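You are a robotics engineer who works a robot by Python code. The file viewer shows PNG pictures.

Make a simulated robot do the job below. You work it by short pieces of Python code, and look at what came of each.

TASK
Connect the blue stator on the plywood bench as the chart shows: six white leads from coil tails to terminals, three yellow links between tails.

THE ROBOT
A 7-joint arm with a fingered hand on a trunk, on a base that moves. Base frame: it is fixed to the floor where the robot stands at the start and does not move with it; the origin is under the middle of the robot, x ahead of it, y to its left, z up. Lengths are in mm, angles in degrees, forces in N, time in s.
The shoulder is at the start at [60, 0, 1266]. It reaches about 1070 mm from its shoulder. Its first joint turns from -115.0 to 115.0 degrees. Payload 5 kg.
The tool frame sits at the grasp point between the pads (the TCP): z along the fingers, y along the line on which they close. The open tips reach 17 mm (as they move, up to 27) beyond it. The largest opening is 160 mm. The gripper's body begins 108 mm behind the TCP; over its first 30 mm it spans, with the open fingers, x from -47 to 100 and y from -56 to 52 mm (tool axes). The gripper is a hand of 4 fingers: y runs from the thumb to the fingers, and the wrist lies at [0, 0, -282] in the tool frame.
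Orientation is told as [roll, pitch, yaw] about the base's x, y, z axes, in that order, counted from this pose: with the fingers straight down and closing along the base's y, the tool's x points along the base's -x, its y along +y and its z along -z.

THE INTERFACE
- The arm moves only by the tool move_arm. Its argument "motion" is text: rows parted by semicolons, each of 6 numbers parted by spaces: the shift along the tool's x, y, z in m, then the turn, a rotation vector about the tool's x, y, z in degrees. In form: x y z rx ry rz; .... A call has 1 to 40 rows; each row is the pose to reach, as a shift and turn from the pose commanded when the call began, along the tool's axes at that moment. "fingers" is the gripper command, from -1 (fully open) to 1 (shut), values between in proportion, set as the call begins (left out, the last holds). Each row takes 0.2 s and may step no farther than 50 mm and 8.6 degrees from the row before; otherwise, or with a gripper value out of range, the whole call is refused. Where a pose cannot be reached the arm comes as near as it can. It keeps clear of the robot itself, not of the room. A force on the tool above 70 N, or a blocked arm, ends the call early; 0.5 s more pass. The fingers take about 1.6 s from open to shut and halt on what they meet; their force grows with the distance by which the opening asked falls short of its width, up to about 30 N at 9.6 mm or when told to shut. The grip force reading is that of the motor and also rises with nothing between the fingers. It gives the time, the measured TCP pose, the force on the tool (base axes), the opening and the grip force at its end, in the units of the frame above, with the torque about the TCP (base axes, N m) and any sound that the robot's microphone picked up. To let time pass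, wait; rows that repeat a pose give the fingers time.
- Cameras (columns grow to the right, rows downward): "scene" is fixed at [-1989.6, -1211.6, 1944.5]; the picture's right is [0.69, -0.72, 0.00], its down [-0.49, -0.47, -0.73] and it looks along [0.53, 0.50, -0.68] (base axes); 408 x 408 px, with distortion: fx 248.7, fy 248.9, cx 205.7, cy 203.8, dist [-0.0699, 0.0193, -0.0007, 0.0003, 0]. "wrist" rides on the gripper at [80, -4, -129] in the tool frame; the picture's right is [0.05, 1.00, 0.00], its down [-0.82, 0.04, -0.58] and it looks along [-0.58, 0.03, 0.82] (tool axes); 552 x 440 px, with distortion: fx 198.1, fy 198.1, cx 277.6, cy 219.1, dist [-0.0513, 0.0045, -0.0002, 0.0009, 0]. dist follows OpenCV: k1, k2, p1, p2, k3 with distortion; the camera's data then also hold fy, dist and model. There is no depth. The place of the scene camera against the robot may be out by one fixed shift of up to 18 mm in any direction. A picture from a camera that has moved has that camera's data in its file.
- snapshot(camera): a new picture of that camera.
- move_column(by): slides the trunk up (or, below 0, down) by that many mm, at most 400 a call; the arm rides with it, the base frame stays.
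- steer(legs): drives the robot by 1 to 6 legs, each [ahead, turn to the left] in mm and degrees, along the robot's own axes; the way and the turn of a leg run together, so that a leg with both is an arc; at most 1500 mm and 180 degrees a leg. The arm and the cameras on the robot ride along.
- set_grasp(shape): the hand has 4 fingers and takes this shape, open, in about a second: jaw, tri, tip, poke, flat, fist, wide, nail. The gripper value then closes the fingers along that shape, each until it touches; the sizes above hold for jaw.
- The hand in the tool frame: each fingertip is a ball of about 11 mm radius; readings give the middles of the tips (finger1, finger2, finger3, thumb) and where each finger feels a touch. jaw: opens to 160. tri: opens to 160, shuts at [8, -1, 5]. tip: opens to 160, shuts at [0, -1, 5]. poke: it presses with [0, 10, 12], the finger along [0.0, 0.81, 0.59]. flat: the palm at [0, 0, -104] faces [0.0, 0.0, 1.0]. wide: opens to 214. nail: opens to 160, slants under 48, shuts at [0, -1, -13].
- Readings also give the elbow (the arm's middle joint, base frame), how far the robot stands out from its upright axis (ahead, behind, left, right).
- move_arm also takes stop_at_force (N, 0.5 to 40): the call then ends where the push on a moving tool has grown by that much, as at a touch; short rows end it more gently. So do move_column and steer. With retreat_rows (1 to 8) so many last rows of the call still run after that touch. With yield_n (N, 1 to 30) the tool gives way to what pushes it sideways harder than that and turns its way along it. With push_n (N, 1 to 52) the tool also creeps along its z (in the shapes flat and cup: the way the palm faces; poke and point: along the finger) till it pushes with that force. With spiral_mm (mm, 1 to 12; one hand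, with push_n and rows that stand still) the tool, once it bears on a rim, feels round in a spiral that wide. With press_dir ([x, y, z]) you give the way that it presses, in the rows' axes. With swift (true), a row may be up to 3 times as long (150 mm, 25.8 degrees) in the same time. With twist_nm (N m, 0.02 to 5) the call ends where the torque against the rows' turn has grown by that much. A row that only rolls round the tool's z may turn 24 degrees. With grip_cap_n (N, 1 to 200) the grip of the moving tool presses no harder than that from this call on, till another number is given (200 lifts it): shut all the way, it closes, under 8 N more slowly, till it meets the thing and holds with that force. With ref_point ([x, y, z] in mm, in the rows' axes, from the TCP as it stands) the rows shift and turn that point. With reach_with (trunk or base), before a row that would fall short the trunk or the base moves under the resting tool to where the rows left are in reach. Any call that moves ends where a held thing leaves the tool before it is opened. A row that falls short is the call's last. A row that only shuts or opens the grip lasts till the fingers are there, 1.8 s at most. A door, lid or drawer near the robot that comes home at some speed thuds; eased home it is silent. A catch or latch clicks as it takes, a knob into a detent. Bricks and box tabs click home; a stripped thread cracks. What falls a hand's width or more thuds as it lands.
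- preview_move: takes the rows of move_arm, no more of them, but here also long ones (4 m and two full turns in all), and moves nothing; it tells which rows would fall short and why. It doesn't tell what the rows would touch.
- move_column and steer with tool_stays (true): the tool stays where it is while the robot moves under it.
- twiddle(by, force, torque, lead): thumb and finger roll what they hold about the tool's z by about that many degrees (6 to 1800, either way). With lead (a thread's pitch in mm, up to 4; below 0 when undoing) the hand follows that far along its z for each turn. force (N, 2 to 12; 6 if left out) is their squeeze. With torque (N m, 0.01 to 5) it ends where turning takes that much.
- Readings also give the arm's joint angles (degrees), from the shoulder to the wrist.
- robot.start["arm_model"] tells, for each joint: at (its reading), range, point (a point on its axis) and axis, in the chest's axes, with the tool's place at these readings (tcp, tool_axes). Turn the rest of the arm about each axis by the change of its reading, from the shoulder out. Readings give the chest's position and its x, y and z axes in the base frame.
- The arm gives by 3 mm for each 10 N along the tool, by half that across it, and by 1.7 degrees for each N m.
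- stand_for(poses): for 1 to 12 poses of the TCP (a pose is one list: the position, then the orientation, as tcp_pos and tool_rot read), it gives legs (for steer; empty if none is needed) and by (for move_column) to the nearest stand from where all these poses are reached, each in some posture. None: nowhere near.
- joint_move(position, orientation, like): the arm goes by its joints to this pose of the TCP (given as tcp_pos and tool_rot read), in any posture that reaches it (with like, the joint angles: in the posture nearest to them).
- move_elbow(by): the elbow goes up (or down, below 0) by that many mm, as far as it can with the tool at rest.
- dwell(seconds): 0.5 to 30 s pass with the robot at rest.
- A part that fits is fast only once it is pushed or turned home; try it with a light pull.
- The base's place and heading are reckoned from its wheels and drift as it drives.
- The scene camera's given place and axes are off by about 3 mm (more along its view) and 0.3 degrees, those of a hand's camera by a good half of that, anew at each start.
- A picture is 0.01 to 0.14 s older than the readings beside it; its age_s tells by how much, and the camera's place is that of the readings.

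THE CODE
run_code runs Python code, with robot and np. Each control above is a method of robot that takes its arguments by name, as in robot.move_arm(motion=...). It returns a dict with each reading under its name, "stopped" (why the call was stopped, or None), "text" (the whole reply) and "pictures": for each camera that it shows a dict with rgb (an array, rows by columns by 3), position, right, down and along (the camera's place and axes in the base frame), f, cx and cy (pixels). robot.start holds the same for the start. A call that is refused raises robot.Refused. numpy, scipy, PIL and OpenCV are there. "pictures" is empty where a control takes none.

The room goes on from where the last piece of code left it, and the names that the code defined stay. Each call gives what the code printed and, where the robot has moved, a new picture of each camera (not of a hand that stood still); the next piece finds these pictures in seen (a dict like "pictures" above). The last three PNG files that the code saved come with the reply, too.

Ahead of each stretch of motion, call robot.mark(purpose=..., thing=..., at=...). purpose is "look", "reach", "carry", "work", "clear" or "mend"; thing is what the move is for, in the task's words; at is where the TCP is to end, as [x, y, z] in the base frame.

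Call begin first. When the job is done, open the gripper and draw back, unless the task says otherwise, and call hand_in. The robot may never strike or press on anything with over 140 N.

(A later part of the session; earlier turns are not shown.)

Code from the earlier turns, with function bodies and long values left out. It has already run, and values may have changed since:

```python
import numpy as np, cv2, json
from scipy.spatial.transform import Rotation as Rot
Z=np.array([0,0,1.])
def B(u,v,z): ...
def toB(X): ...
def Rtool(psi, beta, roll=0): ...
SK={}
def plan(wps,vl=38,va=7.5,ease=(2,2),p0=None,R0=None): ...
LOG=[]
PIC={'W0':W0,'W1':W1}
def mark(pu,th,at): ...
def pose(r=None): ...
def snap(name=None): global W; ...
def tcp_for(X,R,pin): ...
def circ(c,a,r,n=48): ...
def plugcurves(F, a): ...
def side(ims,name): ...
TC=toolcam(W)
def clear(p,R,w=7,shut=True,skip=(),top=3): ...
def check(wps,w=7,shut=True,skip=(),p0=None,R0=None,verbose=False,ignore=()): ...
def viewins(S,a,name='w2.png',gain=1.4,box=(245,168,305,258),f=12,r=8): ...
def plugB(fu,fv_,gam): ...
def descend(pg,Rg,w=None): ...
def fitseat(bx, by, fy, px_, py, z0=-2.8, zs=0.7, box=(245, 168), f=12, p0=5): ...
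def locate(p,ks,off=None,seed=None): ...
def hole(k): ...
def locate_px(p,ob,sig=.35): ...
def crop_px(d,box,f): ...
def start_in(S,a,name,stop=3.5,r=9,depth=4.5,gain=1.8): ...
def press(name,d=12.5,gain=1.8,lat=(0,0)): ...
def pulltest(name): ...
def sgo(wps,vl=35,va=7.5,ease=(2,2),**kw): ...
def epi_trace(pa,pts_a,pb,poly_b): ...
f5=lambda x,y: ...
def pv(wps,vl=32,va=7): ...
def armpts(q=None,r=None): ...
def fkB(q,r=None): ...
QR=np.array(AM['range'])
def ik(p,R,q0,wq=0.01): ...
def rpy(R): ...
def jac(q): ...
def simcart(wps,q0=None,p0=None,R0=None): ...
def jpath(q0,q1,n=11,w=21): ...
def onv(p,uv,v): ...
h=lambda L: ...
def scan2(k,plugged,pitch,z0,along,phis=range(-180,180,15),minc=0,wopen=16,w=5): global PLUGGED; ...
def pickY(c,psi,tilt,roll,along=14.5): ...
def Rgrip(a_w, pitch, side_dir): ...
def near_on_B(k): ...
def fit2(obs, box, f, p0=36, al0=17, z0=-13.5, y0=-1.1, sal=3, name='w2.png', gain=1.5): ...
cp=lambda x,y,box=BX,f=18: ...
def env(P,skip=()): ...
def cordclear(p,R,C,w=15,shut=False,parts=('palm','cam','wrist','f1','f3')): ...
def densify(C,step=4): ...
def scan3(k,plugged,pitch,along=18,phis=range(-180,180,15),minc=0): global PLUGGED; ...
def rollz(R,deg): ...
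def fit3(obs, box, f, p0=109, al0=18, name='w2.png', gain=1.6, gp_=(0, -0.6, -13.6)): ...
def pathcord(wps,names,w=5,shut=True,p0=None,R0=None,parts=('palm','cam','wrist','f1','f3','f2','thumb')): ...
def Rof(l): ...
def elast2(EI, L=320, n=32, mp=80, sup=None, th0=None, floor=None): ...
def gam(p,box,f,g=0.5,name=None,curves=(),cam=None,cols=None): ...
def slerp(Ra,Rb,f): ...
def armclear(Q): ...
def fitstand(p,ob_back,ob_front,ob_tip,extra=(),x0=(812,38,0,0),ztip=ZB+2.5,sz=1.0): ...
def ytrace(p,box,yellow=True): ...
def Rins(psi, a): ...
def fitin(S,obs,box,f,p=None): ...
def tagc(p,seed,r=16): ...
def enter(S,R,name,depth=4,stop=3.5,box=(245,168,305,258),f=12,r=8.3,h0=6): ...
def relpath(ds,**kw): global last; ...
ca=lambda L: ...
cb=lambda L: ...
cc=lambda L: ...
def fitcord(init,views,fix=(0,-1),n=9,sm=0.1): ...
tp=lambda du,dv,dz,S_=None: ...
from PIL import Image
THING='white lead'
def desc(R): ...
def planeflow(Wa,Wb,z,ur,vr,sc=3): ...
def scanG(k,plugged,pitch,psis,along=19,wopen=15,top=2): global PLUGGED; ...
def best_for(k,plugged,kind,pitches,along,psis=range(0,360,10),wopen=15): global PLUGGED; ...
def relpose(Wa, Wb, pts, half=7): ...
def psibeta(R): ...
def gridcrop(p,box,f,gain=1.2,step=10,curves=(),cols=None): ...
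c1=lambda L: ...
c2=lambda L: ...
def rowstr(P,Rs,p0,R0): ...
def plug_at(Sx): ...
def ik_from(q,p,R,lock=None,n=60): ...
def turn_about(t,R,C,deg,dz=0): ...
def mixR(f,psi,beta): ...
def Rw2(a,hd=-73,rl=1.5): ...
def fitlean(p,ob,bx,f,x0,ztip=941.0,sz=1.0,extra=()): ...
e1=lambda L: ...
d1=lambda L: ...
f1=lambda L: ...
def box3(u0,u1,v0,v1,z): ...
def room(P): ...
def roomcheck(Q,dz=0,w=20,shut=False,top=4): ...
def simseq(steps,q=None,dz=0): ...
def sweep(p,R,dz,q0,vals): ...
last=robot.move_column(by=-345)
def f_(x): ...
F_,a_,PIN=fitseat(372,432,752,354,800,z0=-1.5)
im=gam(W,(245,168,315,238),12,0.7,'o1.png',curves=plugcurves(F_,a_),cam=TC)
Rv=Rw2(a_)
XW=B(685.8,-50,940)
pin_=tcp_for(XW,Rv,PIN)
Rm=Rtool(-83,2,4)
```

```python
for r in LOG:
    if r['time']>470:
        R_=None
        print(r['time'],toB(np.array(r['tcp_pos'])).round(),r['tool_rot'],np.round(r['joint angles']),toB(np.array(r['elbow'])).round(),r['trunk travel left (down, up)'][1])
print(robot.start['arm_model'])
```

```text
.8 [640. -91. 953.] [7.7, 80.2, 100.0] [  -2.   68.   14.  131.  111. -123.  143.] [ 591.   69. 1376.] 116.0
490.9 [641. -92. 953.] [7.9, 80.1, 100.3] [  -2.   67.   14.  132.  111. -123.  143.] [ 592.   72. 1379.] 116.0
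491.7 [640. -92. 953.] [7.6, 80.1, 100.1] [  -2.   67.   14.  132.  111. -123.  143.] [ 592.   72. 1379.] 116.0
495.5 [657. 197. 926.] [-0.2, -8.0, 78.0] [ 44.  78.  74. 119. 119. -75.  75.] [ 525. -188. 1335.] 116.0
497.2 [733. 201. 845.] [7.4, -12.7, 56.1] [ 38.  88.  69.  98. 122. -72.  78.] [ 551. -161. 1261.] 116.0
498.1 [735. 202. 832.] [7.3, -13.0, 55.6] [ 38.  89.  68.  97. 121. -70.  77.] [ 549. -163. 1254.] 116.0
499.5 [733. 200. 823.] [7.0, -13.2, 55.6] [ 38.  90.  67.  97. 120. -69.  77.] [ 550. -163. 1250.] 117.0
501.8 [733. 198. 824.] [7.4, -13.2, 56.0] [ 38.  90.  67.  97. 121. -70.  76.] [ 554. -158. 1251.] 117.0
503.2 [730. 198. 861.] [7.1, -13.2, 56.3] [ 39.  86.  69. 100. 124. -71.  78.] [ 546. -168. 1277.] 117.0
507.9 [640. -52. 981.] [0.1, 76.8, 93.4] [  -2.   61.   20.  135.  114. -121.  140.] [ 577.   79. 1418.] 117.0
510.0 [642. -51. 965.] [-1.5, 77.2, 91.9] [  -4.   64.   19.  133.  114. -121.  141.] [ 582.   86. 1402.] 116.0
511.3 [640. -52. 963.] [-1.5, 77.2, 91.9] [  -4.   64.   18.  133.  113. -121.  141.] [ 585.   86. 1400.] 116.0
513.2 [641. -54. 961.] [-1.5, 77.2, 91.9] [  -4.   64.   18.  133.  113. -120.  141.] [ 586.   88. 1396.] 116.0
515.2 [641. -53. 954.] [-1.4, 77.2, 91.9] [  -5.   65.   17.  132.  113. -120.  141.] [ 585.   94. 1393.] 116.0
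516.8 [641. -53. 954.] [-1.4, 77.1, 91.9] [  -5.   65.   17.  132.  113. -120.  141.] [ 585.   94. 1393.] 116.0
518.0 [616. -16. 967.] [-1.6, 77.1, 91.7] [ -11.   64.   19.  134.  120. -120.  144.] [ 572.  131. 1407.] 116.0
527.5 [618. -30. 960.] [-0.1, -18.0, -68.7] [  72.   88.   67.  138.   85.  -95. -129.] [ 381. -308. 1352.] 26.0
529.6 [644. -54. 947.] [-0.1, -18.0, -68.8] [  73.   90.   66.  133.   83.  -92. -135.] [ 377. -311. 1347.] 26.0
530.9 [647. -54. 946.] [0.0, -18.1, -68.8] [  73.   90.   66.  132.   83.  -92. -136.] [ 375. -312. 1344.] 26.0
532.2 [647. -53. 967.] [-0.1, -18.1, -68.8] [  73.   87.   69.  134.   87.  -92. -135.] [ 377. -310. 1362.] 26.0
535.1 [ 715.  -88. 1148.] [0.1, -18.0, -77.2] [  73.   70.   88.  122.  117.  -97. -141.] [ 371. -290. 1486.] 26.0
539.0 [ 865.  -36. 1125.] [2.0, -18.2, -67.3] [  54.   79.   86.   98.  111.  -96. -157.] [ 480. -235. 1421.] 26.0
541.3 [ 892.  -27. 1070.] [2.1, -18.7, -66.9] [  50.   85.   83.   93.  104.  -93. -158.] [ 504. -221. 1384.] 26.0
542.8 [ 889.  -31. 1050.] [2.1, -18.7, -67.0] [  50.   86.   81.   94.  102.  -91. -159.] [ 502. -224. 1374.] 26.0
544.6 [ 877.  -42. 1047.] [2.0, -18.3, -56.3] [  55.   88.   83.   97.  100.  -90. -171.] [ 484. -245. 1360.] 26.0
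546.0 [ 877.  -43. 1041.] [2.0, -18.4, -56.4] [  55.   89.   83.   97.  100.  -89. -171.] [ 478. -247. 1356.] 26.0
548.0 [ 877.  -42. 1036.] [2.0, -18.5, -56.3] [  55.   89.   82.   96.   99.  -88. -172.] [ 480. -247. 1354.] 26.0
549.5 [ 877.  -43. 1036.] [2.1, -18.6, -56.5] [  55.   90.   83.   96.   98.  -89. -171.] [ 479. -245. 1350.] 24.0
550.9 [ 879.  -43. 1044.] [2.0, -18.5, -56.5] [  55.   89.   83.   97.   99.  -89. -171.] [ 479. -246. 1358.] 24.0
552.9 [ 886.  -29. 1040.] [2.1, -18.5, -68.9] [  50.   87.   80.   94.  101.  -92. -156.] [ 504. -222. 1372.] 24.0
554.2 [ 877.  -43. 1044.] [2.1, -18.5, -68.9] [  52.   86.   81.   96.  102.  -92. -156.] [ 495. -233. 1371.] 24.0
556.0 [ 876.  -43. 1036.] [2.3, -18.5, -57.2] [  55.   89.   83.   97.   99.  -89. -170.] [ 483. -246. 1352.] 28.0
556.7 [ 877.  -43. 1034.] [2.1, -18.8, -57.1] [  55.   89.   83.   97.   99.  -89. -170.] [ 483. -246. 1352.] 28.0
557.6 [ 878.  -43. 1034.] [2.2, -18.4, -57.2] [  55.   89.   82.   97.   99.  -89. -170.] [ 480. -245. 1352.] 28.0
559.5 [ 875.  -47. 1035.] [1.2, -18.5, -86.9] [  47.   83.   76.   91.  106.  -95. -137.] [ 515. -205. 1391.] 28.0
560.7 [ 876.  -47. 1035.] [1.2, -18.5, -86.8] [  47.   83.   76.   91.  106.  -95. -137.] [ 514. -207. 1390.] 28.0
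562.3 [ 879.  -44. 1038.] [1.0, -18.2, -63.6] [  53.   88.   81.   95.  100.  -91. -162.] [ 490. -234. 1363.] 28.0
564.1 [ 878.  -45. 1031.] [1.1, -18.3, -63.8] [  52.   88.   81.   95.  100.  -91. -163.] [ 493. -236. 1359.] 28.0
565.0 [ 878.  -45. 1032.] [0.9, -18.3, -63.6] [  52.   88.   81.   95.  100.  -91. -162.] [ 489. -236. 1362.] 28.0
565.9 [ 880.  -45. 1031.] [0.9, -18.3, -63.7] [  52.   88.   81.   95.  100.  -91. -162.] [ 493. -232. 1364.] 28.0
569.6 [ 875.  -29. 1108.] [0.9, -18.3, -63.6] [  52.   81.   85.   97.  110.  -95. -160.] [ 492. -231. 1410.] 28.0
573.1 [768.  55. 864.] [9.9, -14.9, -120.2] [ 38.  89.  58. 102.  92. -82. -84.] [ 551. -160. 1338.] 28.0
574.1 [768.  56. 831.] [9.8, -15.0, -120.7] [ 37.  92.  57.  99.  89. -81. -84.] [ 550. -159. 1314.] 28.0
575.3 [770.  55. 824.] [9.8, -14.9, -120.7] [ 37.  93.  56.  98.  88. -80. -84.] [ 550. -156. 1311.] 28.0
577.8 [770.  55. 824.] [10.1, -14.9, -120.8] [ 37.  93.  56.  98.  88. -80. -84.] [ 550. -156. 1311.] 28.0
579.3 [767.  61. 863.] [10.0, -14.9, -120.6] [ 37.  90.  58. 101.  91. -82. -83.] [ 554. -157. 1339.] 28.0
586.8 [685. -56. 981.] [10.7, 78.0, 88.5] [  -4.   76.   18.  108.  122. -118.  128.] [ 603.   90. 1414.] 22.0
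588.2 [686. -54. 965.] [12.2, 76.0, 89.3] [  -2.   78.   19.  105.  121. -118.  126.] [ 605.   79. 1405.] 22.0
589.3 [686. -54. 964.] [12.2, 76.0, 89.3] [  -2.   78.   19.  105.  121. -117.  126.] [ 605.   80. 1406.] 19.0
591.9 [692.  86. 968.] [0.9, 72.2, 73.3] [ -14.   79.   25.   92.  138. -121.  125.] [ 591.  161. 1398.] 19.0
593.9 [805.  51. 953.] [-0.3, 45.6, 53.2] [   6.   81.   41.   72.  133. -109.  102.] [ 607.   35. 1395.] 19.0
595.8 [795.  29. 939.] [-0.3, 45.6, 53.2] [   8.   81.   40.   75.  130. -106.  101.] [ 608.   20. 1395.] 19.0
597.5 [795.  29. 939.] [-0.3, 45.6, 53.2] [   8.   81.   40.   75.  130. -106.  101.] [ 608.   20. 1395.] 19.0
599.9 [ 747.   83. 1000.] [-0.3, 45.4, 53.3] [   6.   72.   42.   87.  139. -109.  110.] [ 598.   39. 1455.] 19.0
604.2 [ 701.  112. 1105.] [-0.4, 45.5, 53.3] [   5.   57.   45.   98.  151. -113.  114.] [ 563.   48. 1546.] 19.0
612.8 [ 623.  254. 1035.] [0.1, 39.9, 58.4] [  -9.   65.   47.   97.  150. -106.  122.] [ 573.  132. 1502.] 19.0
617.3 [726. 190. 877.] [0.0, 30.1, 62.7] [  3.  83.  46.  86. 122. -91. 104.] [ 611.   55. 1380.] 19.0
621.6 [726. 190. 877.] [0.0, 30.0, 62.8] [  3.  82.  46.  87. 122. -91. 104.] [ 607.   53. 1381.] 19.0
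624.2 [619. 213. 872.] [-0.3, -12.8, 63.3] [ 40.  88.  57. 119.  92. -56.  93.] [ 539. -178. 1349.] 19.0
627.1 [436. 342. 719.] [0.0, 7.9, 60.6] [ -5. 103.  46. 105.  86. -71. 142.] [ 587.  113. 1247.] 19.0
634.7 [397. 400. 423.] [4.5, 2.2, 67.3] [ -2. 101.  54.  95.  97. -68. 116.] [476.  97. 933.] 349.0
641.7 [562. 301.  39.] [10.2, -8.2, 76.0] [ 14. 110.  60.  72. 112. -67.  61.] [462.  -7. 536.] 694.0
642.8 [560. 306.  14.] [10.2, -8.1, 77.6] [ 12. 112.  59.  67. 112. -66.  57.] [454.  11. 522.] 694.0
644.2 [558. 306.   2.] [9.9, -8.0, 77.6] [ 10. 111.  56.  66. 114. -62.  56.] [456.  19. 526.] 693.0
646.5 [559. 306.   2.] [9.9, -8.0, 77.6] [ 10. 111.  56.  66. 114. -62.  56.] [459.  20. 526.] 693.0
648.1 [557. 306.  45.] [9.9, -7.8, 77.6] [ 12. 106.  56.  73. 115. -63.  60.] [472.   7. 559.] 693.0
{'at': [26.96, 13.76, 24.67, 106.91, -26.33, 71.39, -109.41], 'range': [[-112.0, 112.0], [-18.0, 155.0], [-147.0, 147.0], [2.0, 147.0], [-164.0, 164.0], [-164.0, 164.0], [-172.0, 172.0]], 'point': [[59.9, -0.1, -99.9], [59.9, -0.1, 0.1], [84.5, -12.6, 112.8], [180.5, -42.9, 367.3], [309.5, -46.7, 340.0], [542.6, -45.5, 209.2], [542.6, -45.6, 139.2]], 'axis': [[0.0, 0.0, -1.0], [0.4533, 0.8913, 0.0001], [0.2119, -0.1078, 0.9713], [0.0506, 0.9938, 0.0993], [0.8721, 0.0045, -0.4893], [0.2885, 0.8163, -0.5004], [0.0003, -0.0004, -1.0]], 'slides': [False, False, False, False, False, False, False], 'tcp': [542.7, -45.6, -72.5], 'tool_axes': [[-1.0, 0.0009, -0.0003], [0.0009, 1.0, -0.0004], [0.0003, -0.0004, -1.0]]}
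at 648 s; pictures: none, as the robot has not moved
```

```python
import time
q0=np.array([-3,100,52,95,97,-65,115.]);DZ=685
def simc(wps,q0,dz,step=25):
    q=np.array(q0,float);p0,R0=fkB(q)
    P,Rs=plan([(p-[0,0,dz],R_) for p,R_ in wps],step,step/5,(0,0),p0,R0);Q=[];em=0
    for p,R in zip(P,Rs):
        for it in range(2):
            p_,R_=fkB(q);e=np.r_[p-p_,Rot.from_matrix(R@R_.T).as_rotvec(degrees=True)*5]
            J=jac(q);dq=J.T@np.linalg.solve(J@J.T+0.05*np.eye(6),e);q=q+dq
        Q.append(q.copy())
    return np.array(Q)
def marg(Q):
    m=np.minimum(Q-QR[:,0],QR[:,1]-Q);return m.min(),np.unravel_index(m.argmin(),m.shape)
t0=time.time()
for ps,be,ro in [(-73,0,0),(-73,45,0),(-73,83,0),(-40,0,0),(-40,45,0),(-40,83,0),(0,0,0),(0,45,0),(0,83,0),(-110,0,0),(-110,45,0),(-73,45,-30),(-73,45,30),(-73,-30,0)]:
    Rh=Rtool(ps,be,ro)
    Q=simc([(B(440,340,1000),slerp(Rm,Rh,.5)),(B(520,260,1280),Rh),(B(730,250,1280),Rh)],q0,DZ)
    Q2=simc([(B(720,150,1100),slerp(Rh,Rv,.6)),(pin_+B(0,40,50),Rv),(pin_,Rv)],Q[-1],DZ)
    print((ps,be,ro),Q[-1].round(),marg(Q),Q2[-1].round(),marg(Q2))
print(time.time()-t0)
```

```text
(-73, 0, 0) [  19.   65.   82.   70.  153. -112.   70.] (np.float64(9.359196173380724), (np.int64(21), np.int64(4))) [  -1.   88.   22.   81.  118. -126.  117.] (np.float64(14.306712498343614), (np.int64(0), np.int64(4)))
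(-73, 45, 0) [  -7.   60.   55.   65.  150. -136.   91.] (np.float64(-0.8183636809101529), (np.int64(21), np.int64(4))) [   1.   88.   24.   81.  117. -129.  118.] (np.float64(16.151405296084278), (np.int64(0), np.int64(4)))
(-73, 83, 0) [ -27.   69.   29.   57.  162. -166.  115.] (np.float64(-18.978818933951743), (np.int64(22), np.int64(4))) [  11.   95.   38.   81.  116. -150.  128.] (np.float64(-0.9200759897516377), (np.int64(0), np.int64(5)))
(-40, 0, 0) [  19.   68.   87.   70.  151. -117.   40.] (np.float64(10.583505089707472), (np.int64(21), np.int64(4))) [  -2.   87.   20.   81.  118. -124.  116.] (np.float64(17.891604439270793), (np.int64(0), np.int64(4)))
(-40, 45, 0) [  11.   56.   72.   94.  121. -114.   66.] (np.float64(22.189934374250186), (np.int64(20), np.int64(4))) [  -2.   87.   20.   81.  118. -125.  116.] (np.float64(36.40783502573139), (np.int64(15), np.int64(5)))
(-40, 83, 0) [ -10.   56.   44.   99.  115. -135.   98.] (np.float64(15.190680753245857), (np.int64(20), np.int64(4))) [  -1.   88.   22.   81.  118. -126.  117.] (np.float64(27.992372587862434), (np.int64(3), np.int64(5)))
(0, 0, 0) [  19.   72.   93.   70.  148. -122.    5.] (np.float64(11.184773780079468), (np.int64(22), np.int64(4))) [  -2.   87.   21.   81.  118. -125.  116.] (np.float64(21.03183244611668), (np.int64(0), np.int64(4)))
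(0, 45, 0) [ 36.  65.  90. 115.  93. -89.  25.] (np.float64(4.716075695984955), (np.int64(22), np.int64(3))) [   0.   88.   23.   81.  117. -128.  117.] (np.float64(30.74067673292447), (np.int64(1), np.int64(3)))
(0, 83, 0) [  5.  40.  39. 129.  57. -94.  89.] (np.float64(-5.289673970236834), (np.int64(24), np.int64(3))) [  -4.   87.   18.   81.  119. -122.  115.] (np.float64(20.14132695789867), (np.int64(0), np.int64(3)))
(-110, 0, 0) [  18.   61.   77.   70.  156. -108.  103.] (np.float64(7.204034258209049), (np.int64(22), np.int64(4))) [   2.   89.   25.   81.  117. -131.  119.] (np.float64(9.870780569153823), (np.int64(0), np.int64(4)))
(-110, 45, 0) [ -31.   74.  -15.   16.  249. -179.  127.] (np.float64(-85.13838541164122), (np.int64(30), np.int64(4))) [   9.  148.  -50.  -57.  256. -228.  142.] (np.float64(-91.59752866024013), (np.int64(18), np.int64(4)))
(-73, 45, -30) [   0.   51.   57.   91.  125. -112.  111.] (np.float64(19.560879520066976), (np.int64(21), np.int64(4))) [  -1.   88.   22.   81.  118. -126.  117.] (np.float64(35.07443576352887), (np.int64(15), np.int64(5)))
(-73, 45, 30) [ -32.   76.    3.   16.  221. -177.   79.] (np.float64(-56.97717898509404), (np.int64(30), np.int64(4))) [  10.   94.   36.   81.  116. -148.  126.] (np.float64(-46.52443372258796), (np.int64(0), np.int64(4)))
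(-73, -30, 0) [  31.   77.   94.   69.  161. -103.   57.] (np.float64(3.1208821572452905), (np.int64(30), np.int64(4))) [  -2.   88.   21.   81.  118. -125.  116.] (np.float64(6.132214595466593), (np.int64(0), np.int64(4)))
3.4387710094451904
at 648 s; pictures: none, as the robot has not moved
```

```python
t,R=pose()
wp=[(B(480,370,70),slerp(R,Rm,.5)),(B(395,402,62),Rm)]
print(simseq([wp,345,340]))
mark('mend',THING,wp[-1][0])
sgo(wp,vl=26,va=5,grip_cap_n=9)
print(toB(last['elbow']).round(),last['stands out'],last['touch'])
snap('floor8')
```

```text
q [ -8.  97.  47.  94.  98. -58. 115.] elbow [476. 131. 611.] n 17
  q [ -8.  97.  47.  94.  98. -58. 115.] elbow [476. 131. 956.] n 37
  q [ -8.  97.  47.  94.  98. -58. 115.] elbow [ 476.  131. 1296.] n 57
[(27, 'elbow', 'benchtop', 33), (47, 'thumb', 'floor', 0), (76, 'f1', 'base', 16), (94, 'palm', 'legL', 8), (140, 'upper', 'box', 28)]
t 650.7 tcpB [395.7 401.5  63.1] rot [4.3, 2.1, 67.9] F [ 0.3 -0.4  0.4] w 2.8 g 8.5 stop None
  q [-7.9, 97.3, 47.3, 93.3, 98.8, -58.0, 114.1] tips [0.5, 11.7, -10.4] [-0.1, -15.7, -12.4]
  rows 10 err [ 0.7 -0.5  1.1] [0.02 0.31 0.25]
   ['touch: [-, [-3.6, 3.8, -2.8], -, [-4.6, -6.7, -3.5]]', "joints allow a turn about the tool's z of: [60.0, -280.0]"]
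[476. 132. 611.] [497.0, 302.0, 431.0, 345.0] [None, [-3.6, 3.8, -2.8], None, [-4.6, -6.7, -3.5]]
  snap floor8 tcp [394.1 400.5  62.6]
at 651 s; pictures: scene, wrist
```

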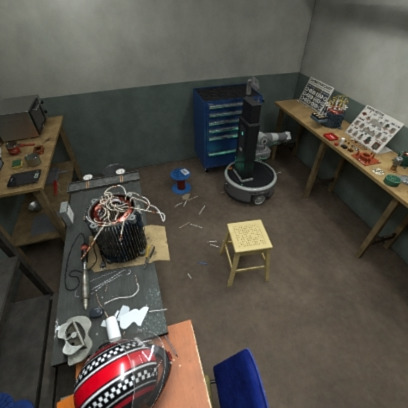

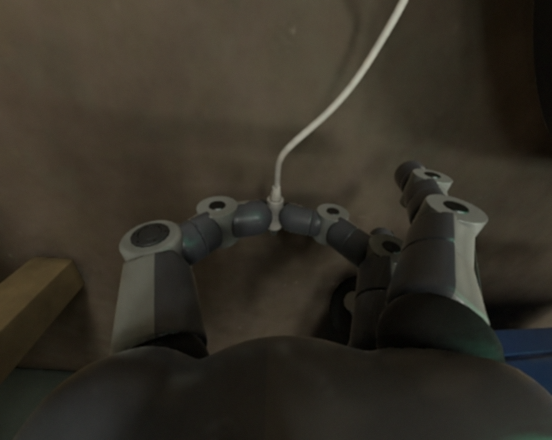

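```python
gam(W,(245,168,315,238),12,0.7,'o1.png',curves=plugcurves(F_,a_),cam=TC)
t,R=pose()
mark('mend',THING,t+[0,0,345])
last=robot.move_column(by=345)
print(last['stopped'],toB(pose()[0]).round(),toB(last['elbow']).round(),last['stands out'],last['width'],last['grip_force'],last['contact_force'],last.get('touch'))
snap('floor9')
```

```text
None [395. 402. 408.] [474. 129. 955.] [497.0, 302.0, 431.0, 345.0] 2.5 8.8 [-0.7, 0.1, -0.7] [None, [-2.1, 4.3, -2.8], None, [-0.9, -6.6, -2.5]]
  snap floor9 tcp [394.  402.6 409.1]
at 656 s; pictures: scene, wrist, o1.png
```

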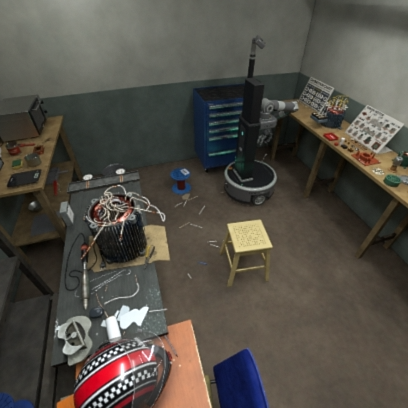

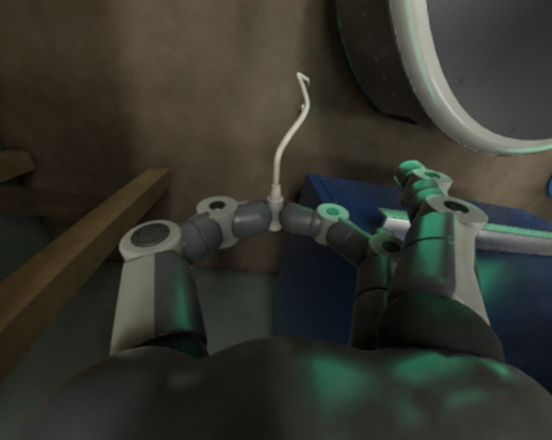

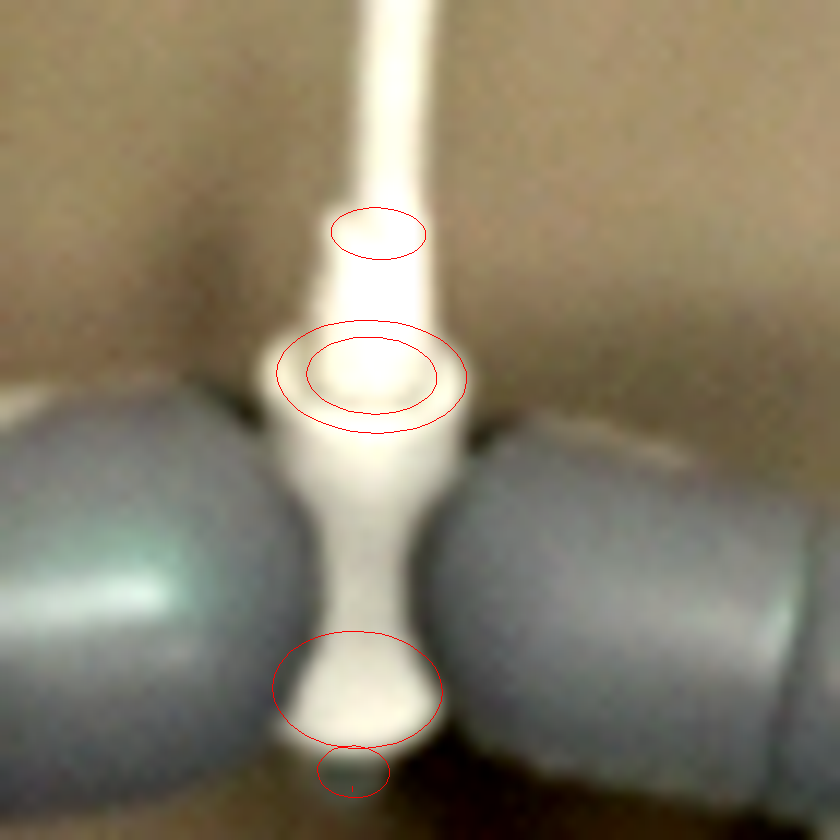

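```python
a=gam(W,(245,168,315,238),12,0.7,None,curves=plugcurves(F_,a_),cam=TC)
t,R=pose()
mark('mend',THING,t+[0,0,330])
last=robot.move_column(by=330)
print(last['stopped'],toB(pose()[0]).round(),toB(last['elbow']).round(),last['stands out'],last['width'],last['grip_force'],last['contact_force'],last.get('touch'),last['trunk travel left (down, up)'])
snap('floor10')
b=gam(W,(245,168,315,238),12,0.7,None,curves=plugcurves(F_,a_),cam=TC)
im=Image.new('RGB',(1680,840));im.paste(a,(0,0));im.paste(b,(840,0));im.save('o1.png')
gam(W,(240,40,360,200),6,0.8,'o2.png')
```

```text
None [395. 402. 738.] [ 476.  126. 1284.] [497.0, 302.0, 431.0, 345.0] 2.5 8.8 [0.0, -0.4, 0.5] [None, [-1.6, 4.3, -3.6], None, [-1.3, -7.3, -2.9]] [-972.0, 18.0]
  snap floor10 tcp [395.5 403.2 738.2]
at 660 s; pictures: scene, wrist, o1.png, o2.png
```

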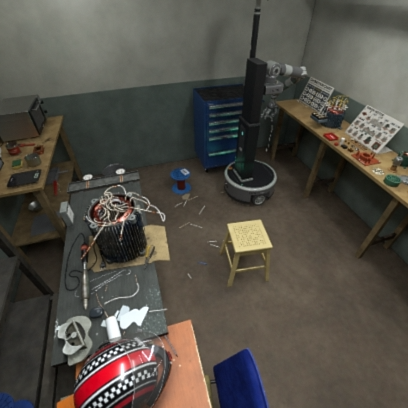

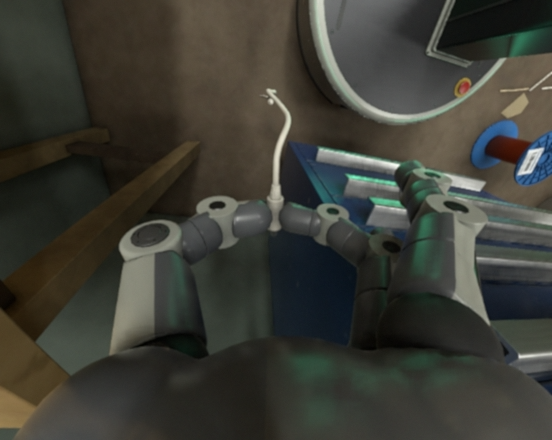

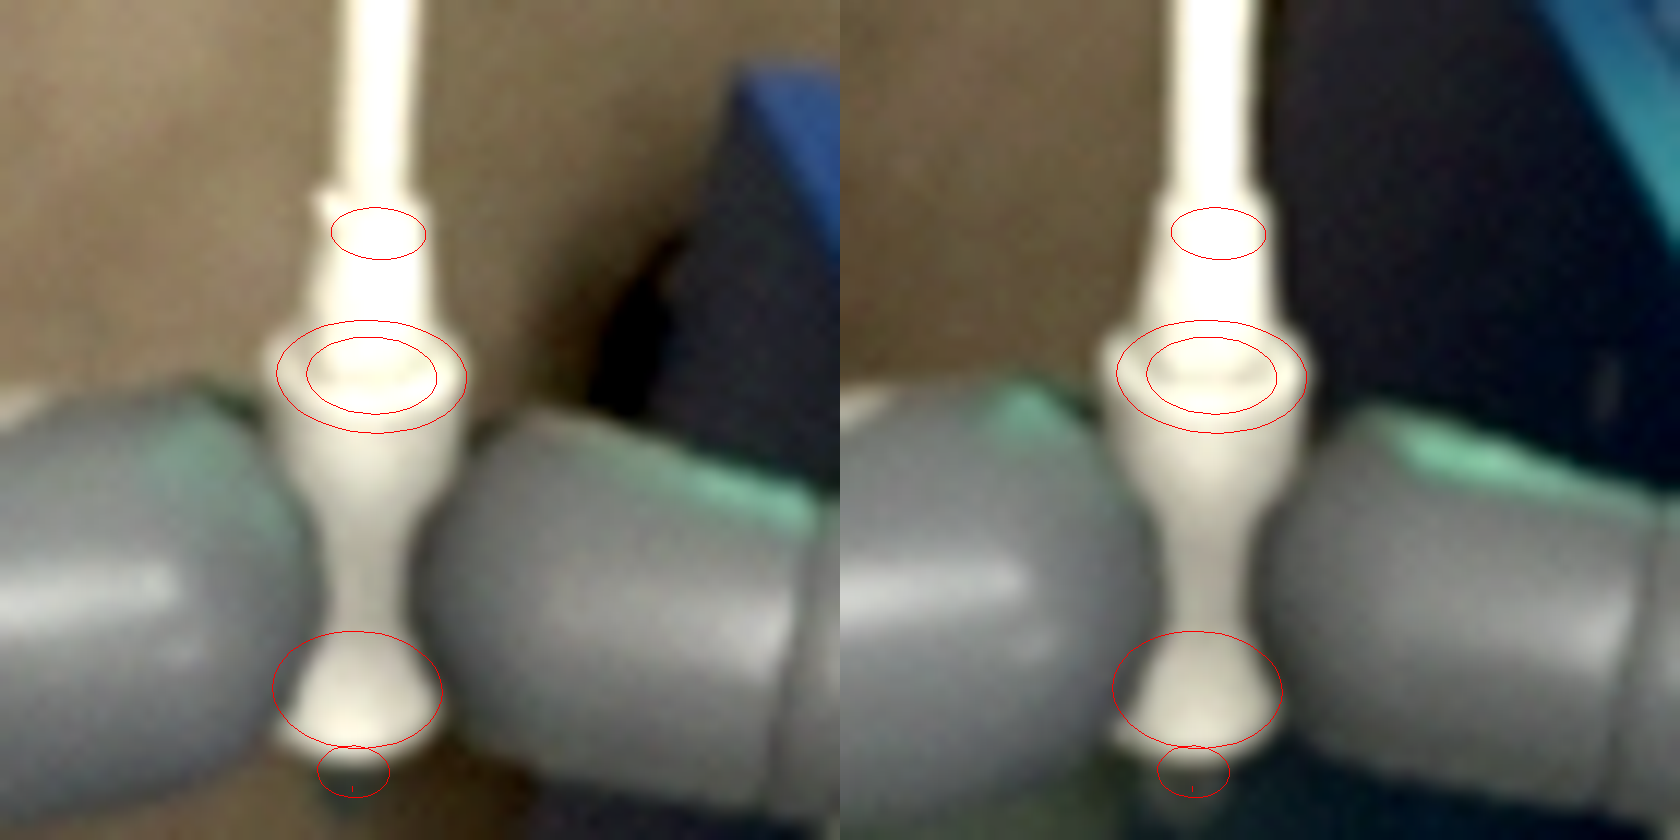

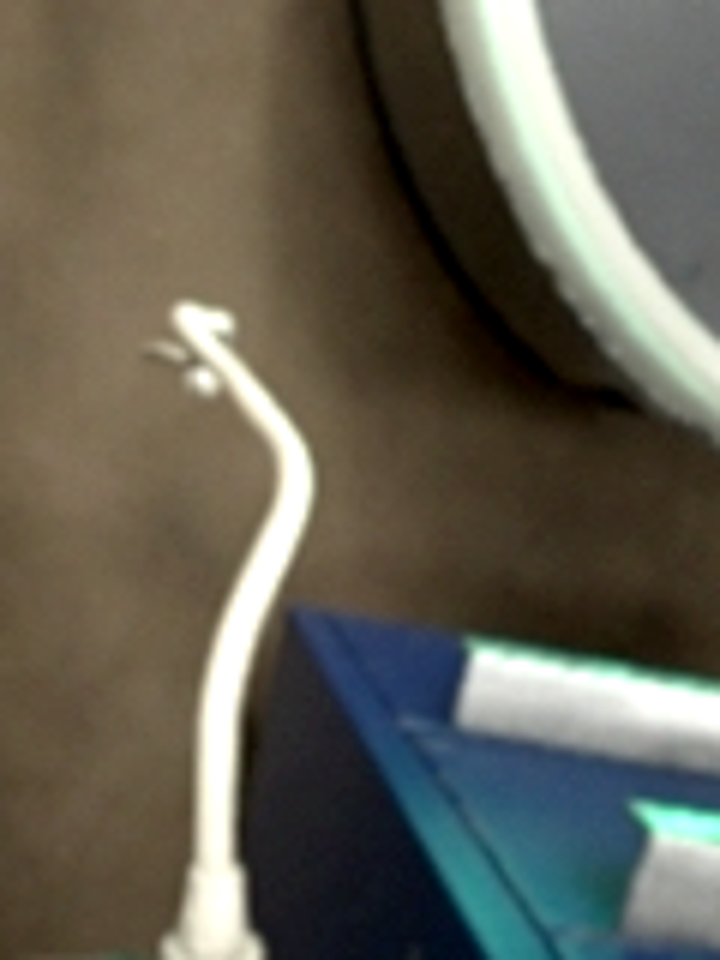

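```python
t,R=pose()
Rh=Rtool(-40,45,0)
wp=[(B(430,350,1000),slerp(R,Rh,.5)),(B(470,310,1220),Rh),(B(560,295,1295),Rh),(B(705,310,1285),Rh)]
Q=simc(wp,last['joint angles'],0);print(marg(Q),Q[-1].round())
print(simseq([wp]),pv(wp))
P_,Rs_=plan(wp,27,5);print(len(P_));print(toB(np.array(P_)).round()[::2])
```

```text
(np.float64(22.249445805703147), (np.int64(21), np.int64(4))) [   0.   51.   64.   90.  128. -112.   67.]
  q [   0.   51.   64.   90.  128. -112.   67.] elbow [ 417.   83. 1593.] n 64
[(83, 'thumb', 'benchtop', 2), (136, 'thumb', 'legL', 0), (139, 'fore', 'cab', 4), (269, 'upper', 'stator', 0), (278, 'elbow', 'box', 0)] (26, 'every row is in reach')
31
[[ 396.  401.  747.]
 [ 401.  392.  790.]
 [ 407.  382.  841.]
 [ 414.  371.  892.]
 [ 422.  361.  944.]
 [ 429.  351.  995.]
 [ 436.  341. 1047.]
 [ 443.  332. 1098.]
 [ 451.  323. 1150.]
 [ 463.  314. 1200.]
 [ 486.  305. 1247.]
 [ 524.  298. 1282.]
 [ 574.  295. 1295.]
 [ 627.  298. 1294.]
 [ 679.  305. 1289.]
 [ 705.  310. 1285.]]
at 664 s; pictures: scene, wrist
```

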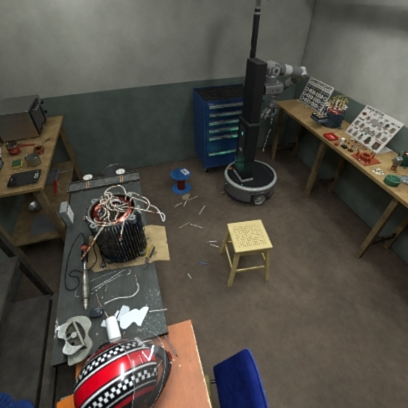

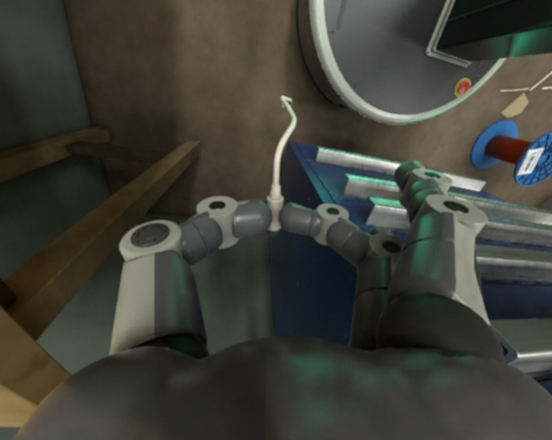

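```python
mark('carry',THING,wp[-1][0])
sgo(wp,vl=26,va=5,ease=(2,4))
snap('hi1')
print(last.get('touch'))
gam(W,(245,168,315,238),12,0.7,'o1.png',curves=plugcurves(F_,a_),cam=TC)
```

```text
t 670.9 tcpB [ 704.6  308.2 1286. ] rot [0.2, 45.1, 110.2] F [ 1.  -0.6 -0.7] w 2.1 g 9.2 stop None
  q [0.2, 50.9, 63.7, 89.7, 128.3, -111.8, 66.9] tips [-0.2, 10.7, -12.6] [-0.1, -15.7, -12.4]
  rows 33 err [-0.4 -1.8  1. ] [-0.14  0.1  -0.44]
   ['touch: [-, [0.2, 4.5, -2.8], -, [-0.1, -6.8, -4.3]]', "joints allow a turn about the tool's z of: [120.0, -270.0]"]
  snap hi1 tcp [ 704.8  308.3 1286.1]
[None, [0.2, 4.5, -2.8], None, [-0.1, -6.8, -4.3]]
at 671 s; pictures: scene, wrist, o1.png
```

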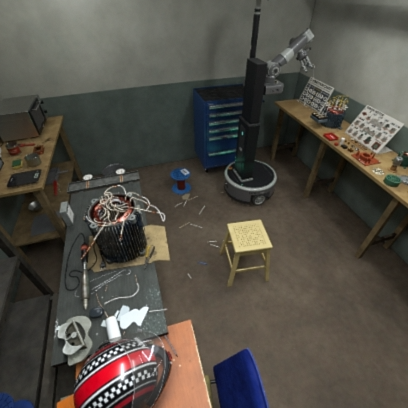

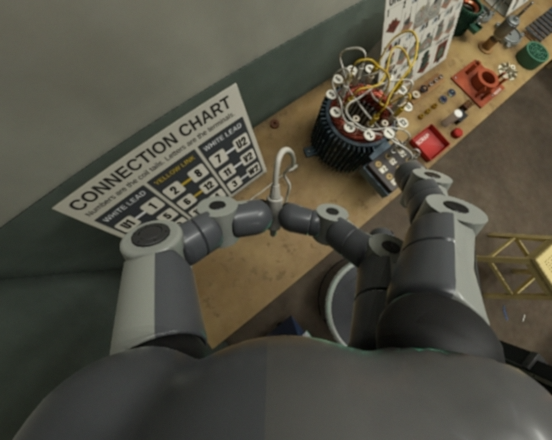

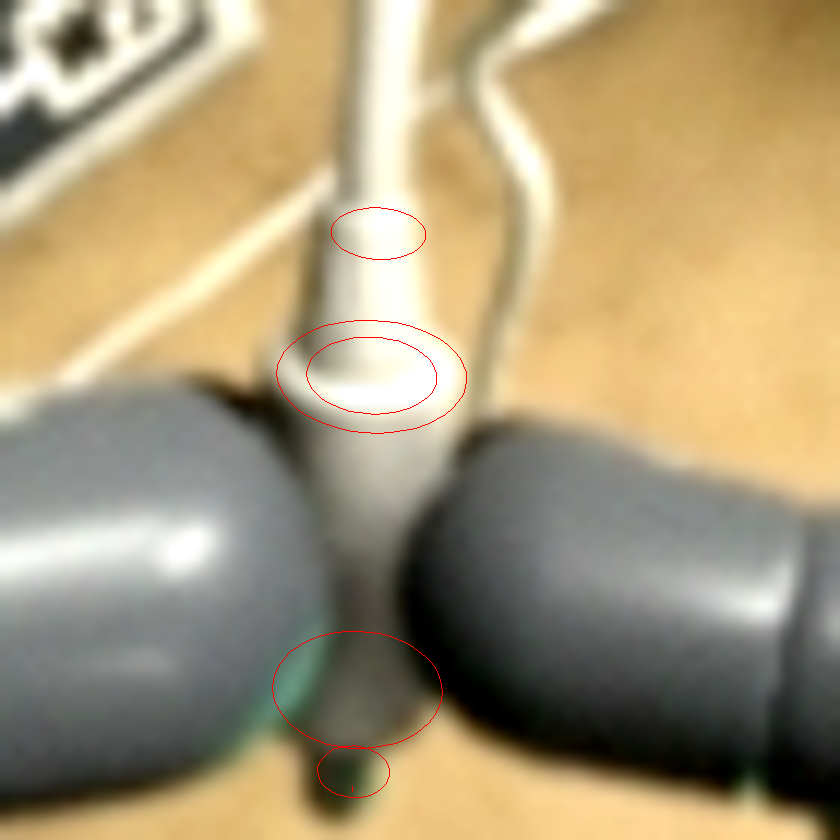

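```python
F_,a_,PIN=fitseat(366,418,762,336,822,z0=-1.5)
gam(W,(245,168,315,238),12,0.7,'o1.png',curves=plugcurves(F_,a_),cam=TC)
for hd in (-68,-73,-78):
  for rl in (-2,0,1.5,4):
    Rv=Rw2(a_,hd,rl);p=tcp_for(B(685.8,-50,941.3),Rv,F_)
    print(hd,rl,np.round(psibeta(Rv),1),toB(p).round(1),clear(p,Rv,w=2,top=4))
```

```text
seat pitch,along,z0,y,yaw [ 1.6 16.2 -1.5 -2.6 -1. ] res [-0.   0.2 -0.7  0.   0.4]
-68 -2 [-68.   88.4  -1. ] [683.4 -52.6 957.4] [(-6.2, 'f3', 'box'), (-3.8, 'f3', 'board'), (8.4, 'thumb', 'stator'), (26.2, 'f2', 'plugV1')]
-68 0 [-68.   88.4   1. ] [684.  -52.4 957.5] [(-3.4, 'f3', 'board'), (-3.1, 'f3', 'box'), (8.1, 'thumb', 'stator'), (26.5, 'f2', 'plugV1')]
-68 1.5 [-68.   88.4   2.5] [684.4 -52.3 957.5] [(-3.1, 'f3', 'board'), (-0.6, 'f3', 'box'), (7.9, 'thumb', 'stator'), (26.7, 'f2', 'plugV1')]
-68 4 [-68.   88.4   5. ] [685.  -52.  957.6] [(-2.8, 'f3', 'board'), (3.7, 'f3', 'box'), (7.5, 'thumb', 'stator'), (27.2, 'f2', 'plugV1')]
-73 -2 [-73.   88.4  -1. ] [683.2 -52.4 957.4] [(-3.7, 'f3', 'box'), (-0.7, 'f3', 'board'), (5.1, 'thumb', 'stator'), (28.1, 'thumb', 'coil')]
-73 0 [-73.   88.4   1. ] [683.8 -52.2 957.5] [(-1.2, 'f3', 'box'), (-0.3, 'f3', 'board'), (4.7, 'thumb', 'stator'), (27.7, 'thumb', 'coil')]
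-73 1.5 [-73.   88.4   2.5] [684.2 -52.1 957.5] [(-0.0, 'f3', 'board'), (1.0, 'f3', 'box'), (4.4, 'thumb', 'stator'), (27.4, 'thumb', 'coil')]
-73 4 [-73.   88.4   5. ] [684.8 -51.9 957.6] [(0.3, 'f3', 'board'), (4.0, 'f3', 'box'), (4.0, 'thumb', 'stator'), (27.0, 'thumb', 'coil')]
-78 -2 [-78.   88.4  -1. ] [683.  -52.2 957.4] [(-4.4, 'f3', 'box'), (-1.4, 'f3', 'board'), (1.8, 'thumb', 'stator'), (24.8, 'thumb', 'coil')]
-78 0 [-78.   88.4   1. ] [683.6 -52.1 957.5] [(-1.9, 'f3', 'box'), (-1.1, 'f3', 'board'), (1.4, 'thumb', 'stator'), (24.4, 'thumb', 'coil')]
-78 1.5 [-78.   88.4   2.5] [684.  -52.  957.5] [(-0.8, 'f3', 'board'), (0.2, 'f3', 'box'), (1.1, 'thumb', 'stator'), (24.1, 'thumb', 'coil')]
-78 4 [-78.   88.4   5. ] [684.7 -51.8 957.6] [(-0.6, 'f3', 'board'), (0.6, 'thumb', 'stator'), (3.7, 'f3', 'box'), (23.6, 'thumb', 'coil')]
at 671 s; pictures: o1.png
```

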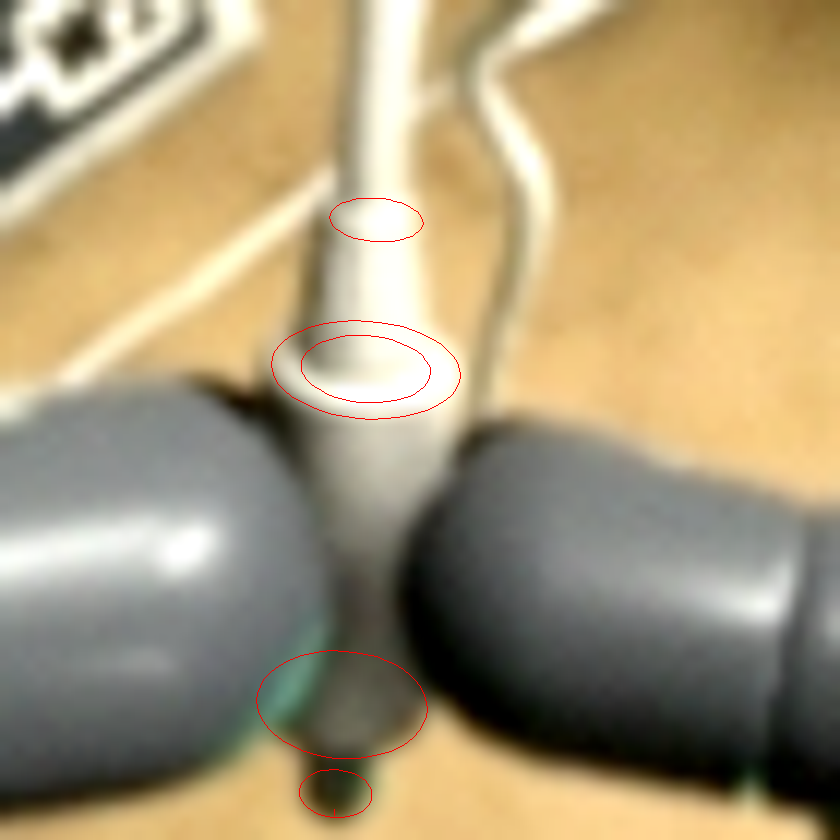

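```python
t,R=pose()
Rv=Rw2(a_,-73,2)
pW=tcp_for(B(685.8,-50,940),Rv,PIN)
wp=[(B(705,285,1225),slerp(R,Rv,.15)),(B(700,190,1125),slerp(R,Rv,.55)),(pW+B(-8,75,62),Rv)]
check(wp+[(pW+B(0,0,22),Rv)],w=2)
Q=simc(wp+[(pW,Rv)],last['joint angles'],0);print(marg(Q),Q[-1].round())
mark('carry',THING,wp[-1][0])
sgo(wp,vl=22,va=4,ease=(2,3))
snap('w2n_a')
print(last.get('touch'))
gam(W,(245,168,315,238),12,0.7,'o1.png',curves=plugcurves(F_,a_),cam=TC)
```

```text
n 33 wrist dist 603 642 min at 4 [(14.2, 'f3', 'board', 32), (14.8, 'thumb', 'stator', 32), (24.9, 'thumb', 'tags', 31), (27.1, 'thumb', 'coil', 32), (30.6, 'f3', 'box', 32)]
(np.float64(30.53040833886709), (np.int64(15), np.int64(4))) [  -8.   88.   13.   78.  123. -122.  114.]
t 675.6 tcpB [ 675.    22.4 1024.8] rot [53.0, 86.4, 130.7] F [-0.1 -0.4  0.4] w 2.2 g 8.7 stop None
  q [-15.1, 80.1, 14.1, 83.0, 133.0, -127.1, 115.1] tips [-0.2, 10.8, -10.9] [-0.1, -15.7, -12.4]
  rows 21 err [-1.6 -0.6 -3.4] [ 0.52 -0.21  0.23]
   ['touch: [-, [0.1, 3.6, -2.8], -, [0.5, -7.4, -3.8]]', "joints allow a turn about the tool's z of: [100.0, -310.0]"]
  snap w2n_a tcp [ 675.6   24.3 1024.2]
[None, [0.1, 3.6, -2.8], None, [0.5, -7.4, -3.8]]
at 676 s; pictures: scene, wrist, o1.png
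```

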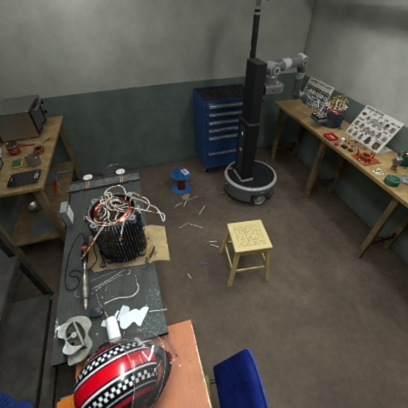

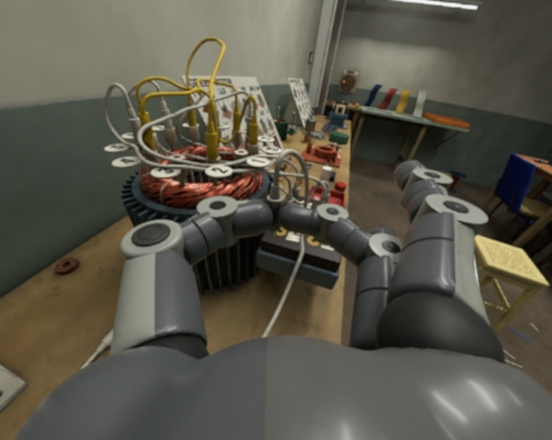

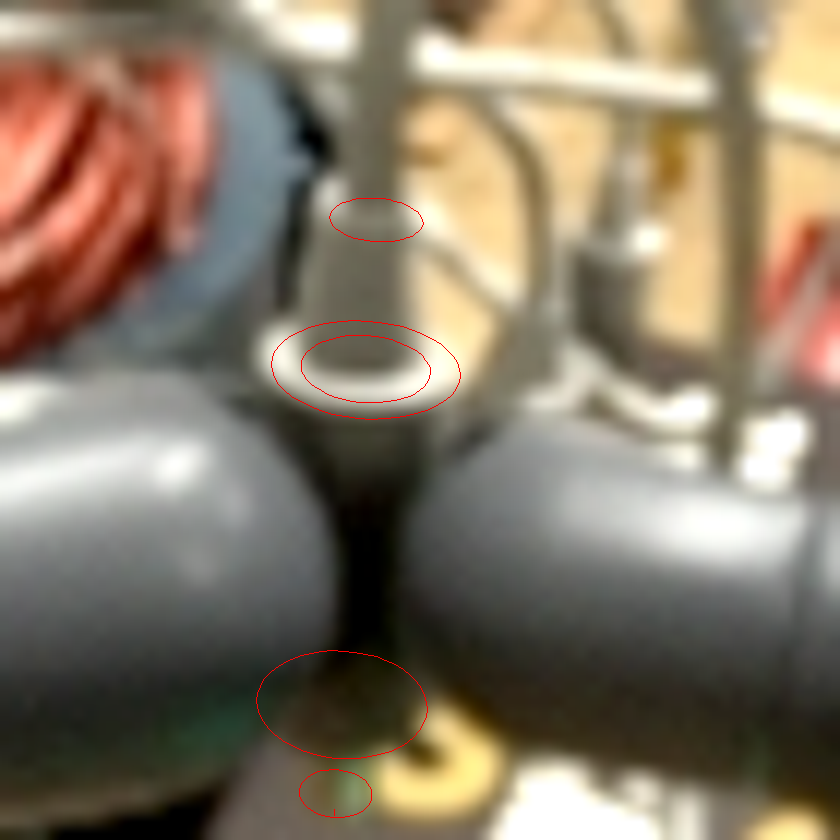

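```python
print({k:toB(np.array(v)).round(1) if len(v)==3 else v for k,v in SK.items()})
cv=[circ(B(*p_),Z,6) for p_ in [(685.8,-50,940),(641,-50,940),(685.6,-90,940)]]
gam(W,(240,140,350,270),8,0.7,'o1.png',curves=cv)
```

```text
{'W1': array([ 640.5, -130.1,  941.3]), 'V1': array([640.7, -90.1, 941.3]), 'U1': array([640.9, -50.1, 941.3]), 'V2': array([ 685.4, -130.3,  941.3]), 'U2': array([685.6, -90.3, 941.3]), 'W2': array([685.8, -50.3, 941.3]), '1': array([ 751.3,  -72.2, 1027.2]), '2': array([ 769.9,  -40.3, 1027.2]), '3': array([ 802. ,  -22. , 1027.2]), '4': array([ 838.9,  -22.2, 1027.2]), '5': array([ 870.8,  -40.8, 1027.2]), '6': array([ 889.2,  -72.9, 1027.2]), '7': array([ 889. , -109.9, 1027.2]), '8': array([ 870.3, -141.8, 1027.2]), '9': array([ 838.2, -160.1, 1027.2]), '10': array([ 801.3, -159.9, 1027.2]), '11': array([ 769.4, -141.2, 1027.2]), '12': array([ 751.1, -109.1, 1027.2])}
at 676 s; pictures: o1.png
```

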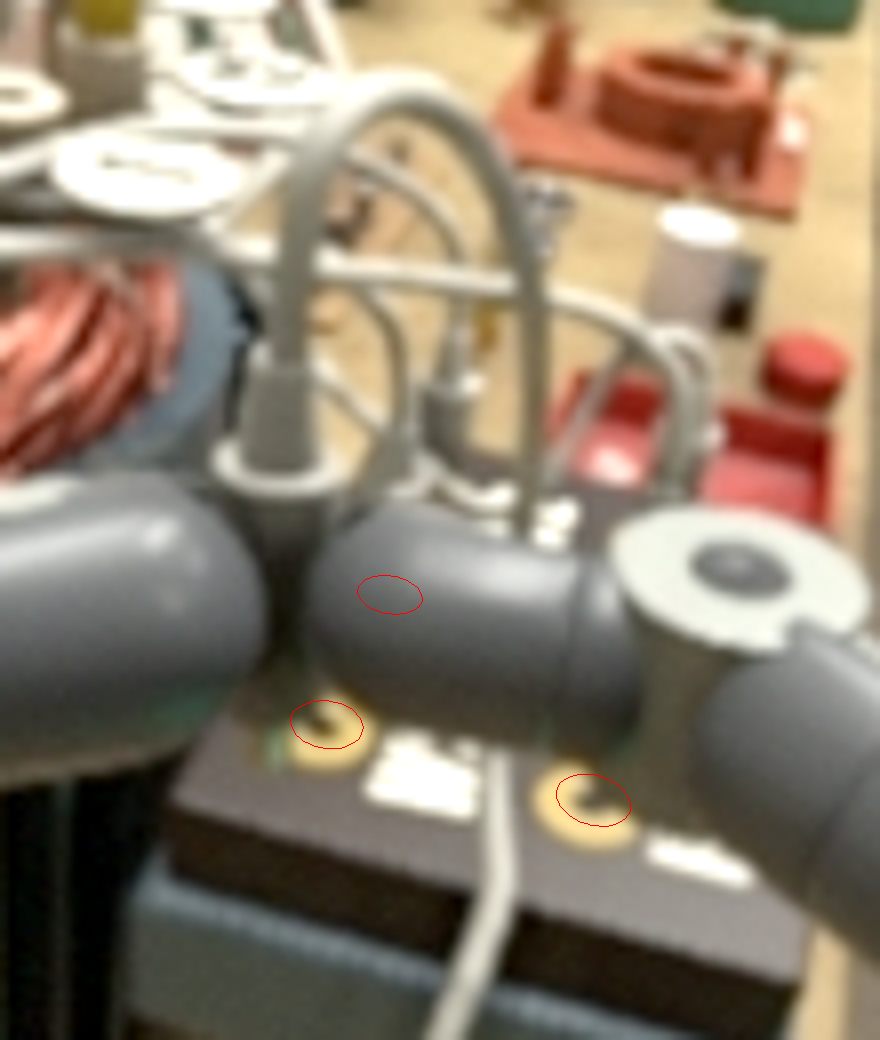

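```python
t,R=pose()
F_,a_,PIN=fitseat(360,416,764,340,822,z0=-1.5)
Rv=Rw2(a_,-73,2)
pW=tcp_for(B(686.2,-50.5,940),Rv,PIN)
wp=[(pW+B(-3,28,33),Rv),(pW+B(0,1,15),Rv)]
check(wp,w=2)
mark('carry',THING,wp[-1][0])
sgo(wp,vl=16,va=3,ease=(1,3))
snap('w2n_b')
print(last.get('touch'))
LOC,ob=locate(W,['W2','U1'])
side([viewins(LOC['W2'],a_,None,r=8.3,gain=1.4),gam(W,(245,168,305,258),12,.55)],'w2.png')
```

```text
seat pitch,along,z0,y,yaw [ 1.4 16.1 -1.6 -2.8  0.1] res [ 0.   0.3 -1.   0.   0.7]
n 6 wrist dist 639 647 min at 0 [(6.2, 'f3', 'board', 5), (10.1, 'thumb', 'stator', 5), (21.9, 'f3', 'box', 5), (27.1, 'thumb', 'coil', 5), (27.2, 'thumb', 'tags', 3)]
t 677.8 tcpB [685.3 -53.7 983.8] rot [62.2, 87.7, 139.7] F [0.4 0.1 0.5] w 2.2 g 9.1 stop None
  q [-9.1, 85.7, 11.4, 80.4, 123.7, -122.0, 114.8] tips [-0.2, 10.8, -10.9] [-0.1, -15.7, -12.4]
  rows 8 err [ 0.4 -2.2  2.6] [-0.25  0.19  0.03]
   ['touch: [-, [-0.1, 3.5, -3.6], -, [0.3, -6.5, -4.8]]', "joints allow a turn about the tool's z of: [100.0, -310.0]"]
  snap w2n_b tcp [684.5 -52.2 981.5]
[None, [-0.1, 3.5, -3.6], None, [0.3, -6.5, -4.8]]
shift [ 0.6 -0.2 -2.6] [ 0.01 -0.01  0.01] res {'W2': [-0.1, -0.0], 'U1': [0.1, 0.0]}
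hole-pin (bench) [  0.5  -0.1 -16.6] tool [-16.6  -1.    0.6] axis tilt [-0.033 -0.016 -0.999]
at 678 s; pictures: scene, wrist, w2.png
```

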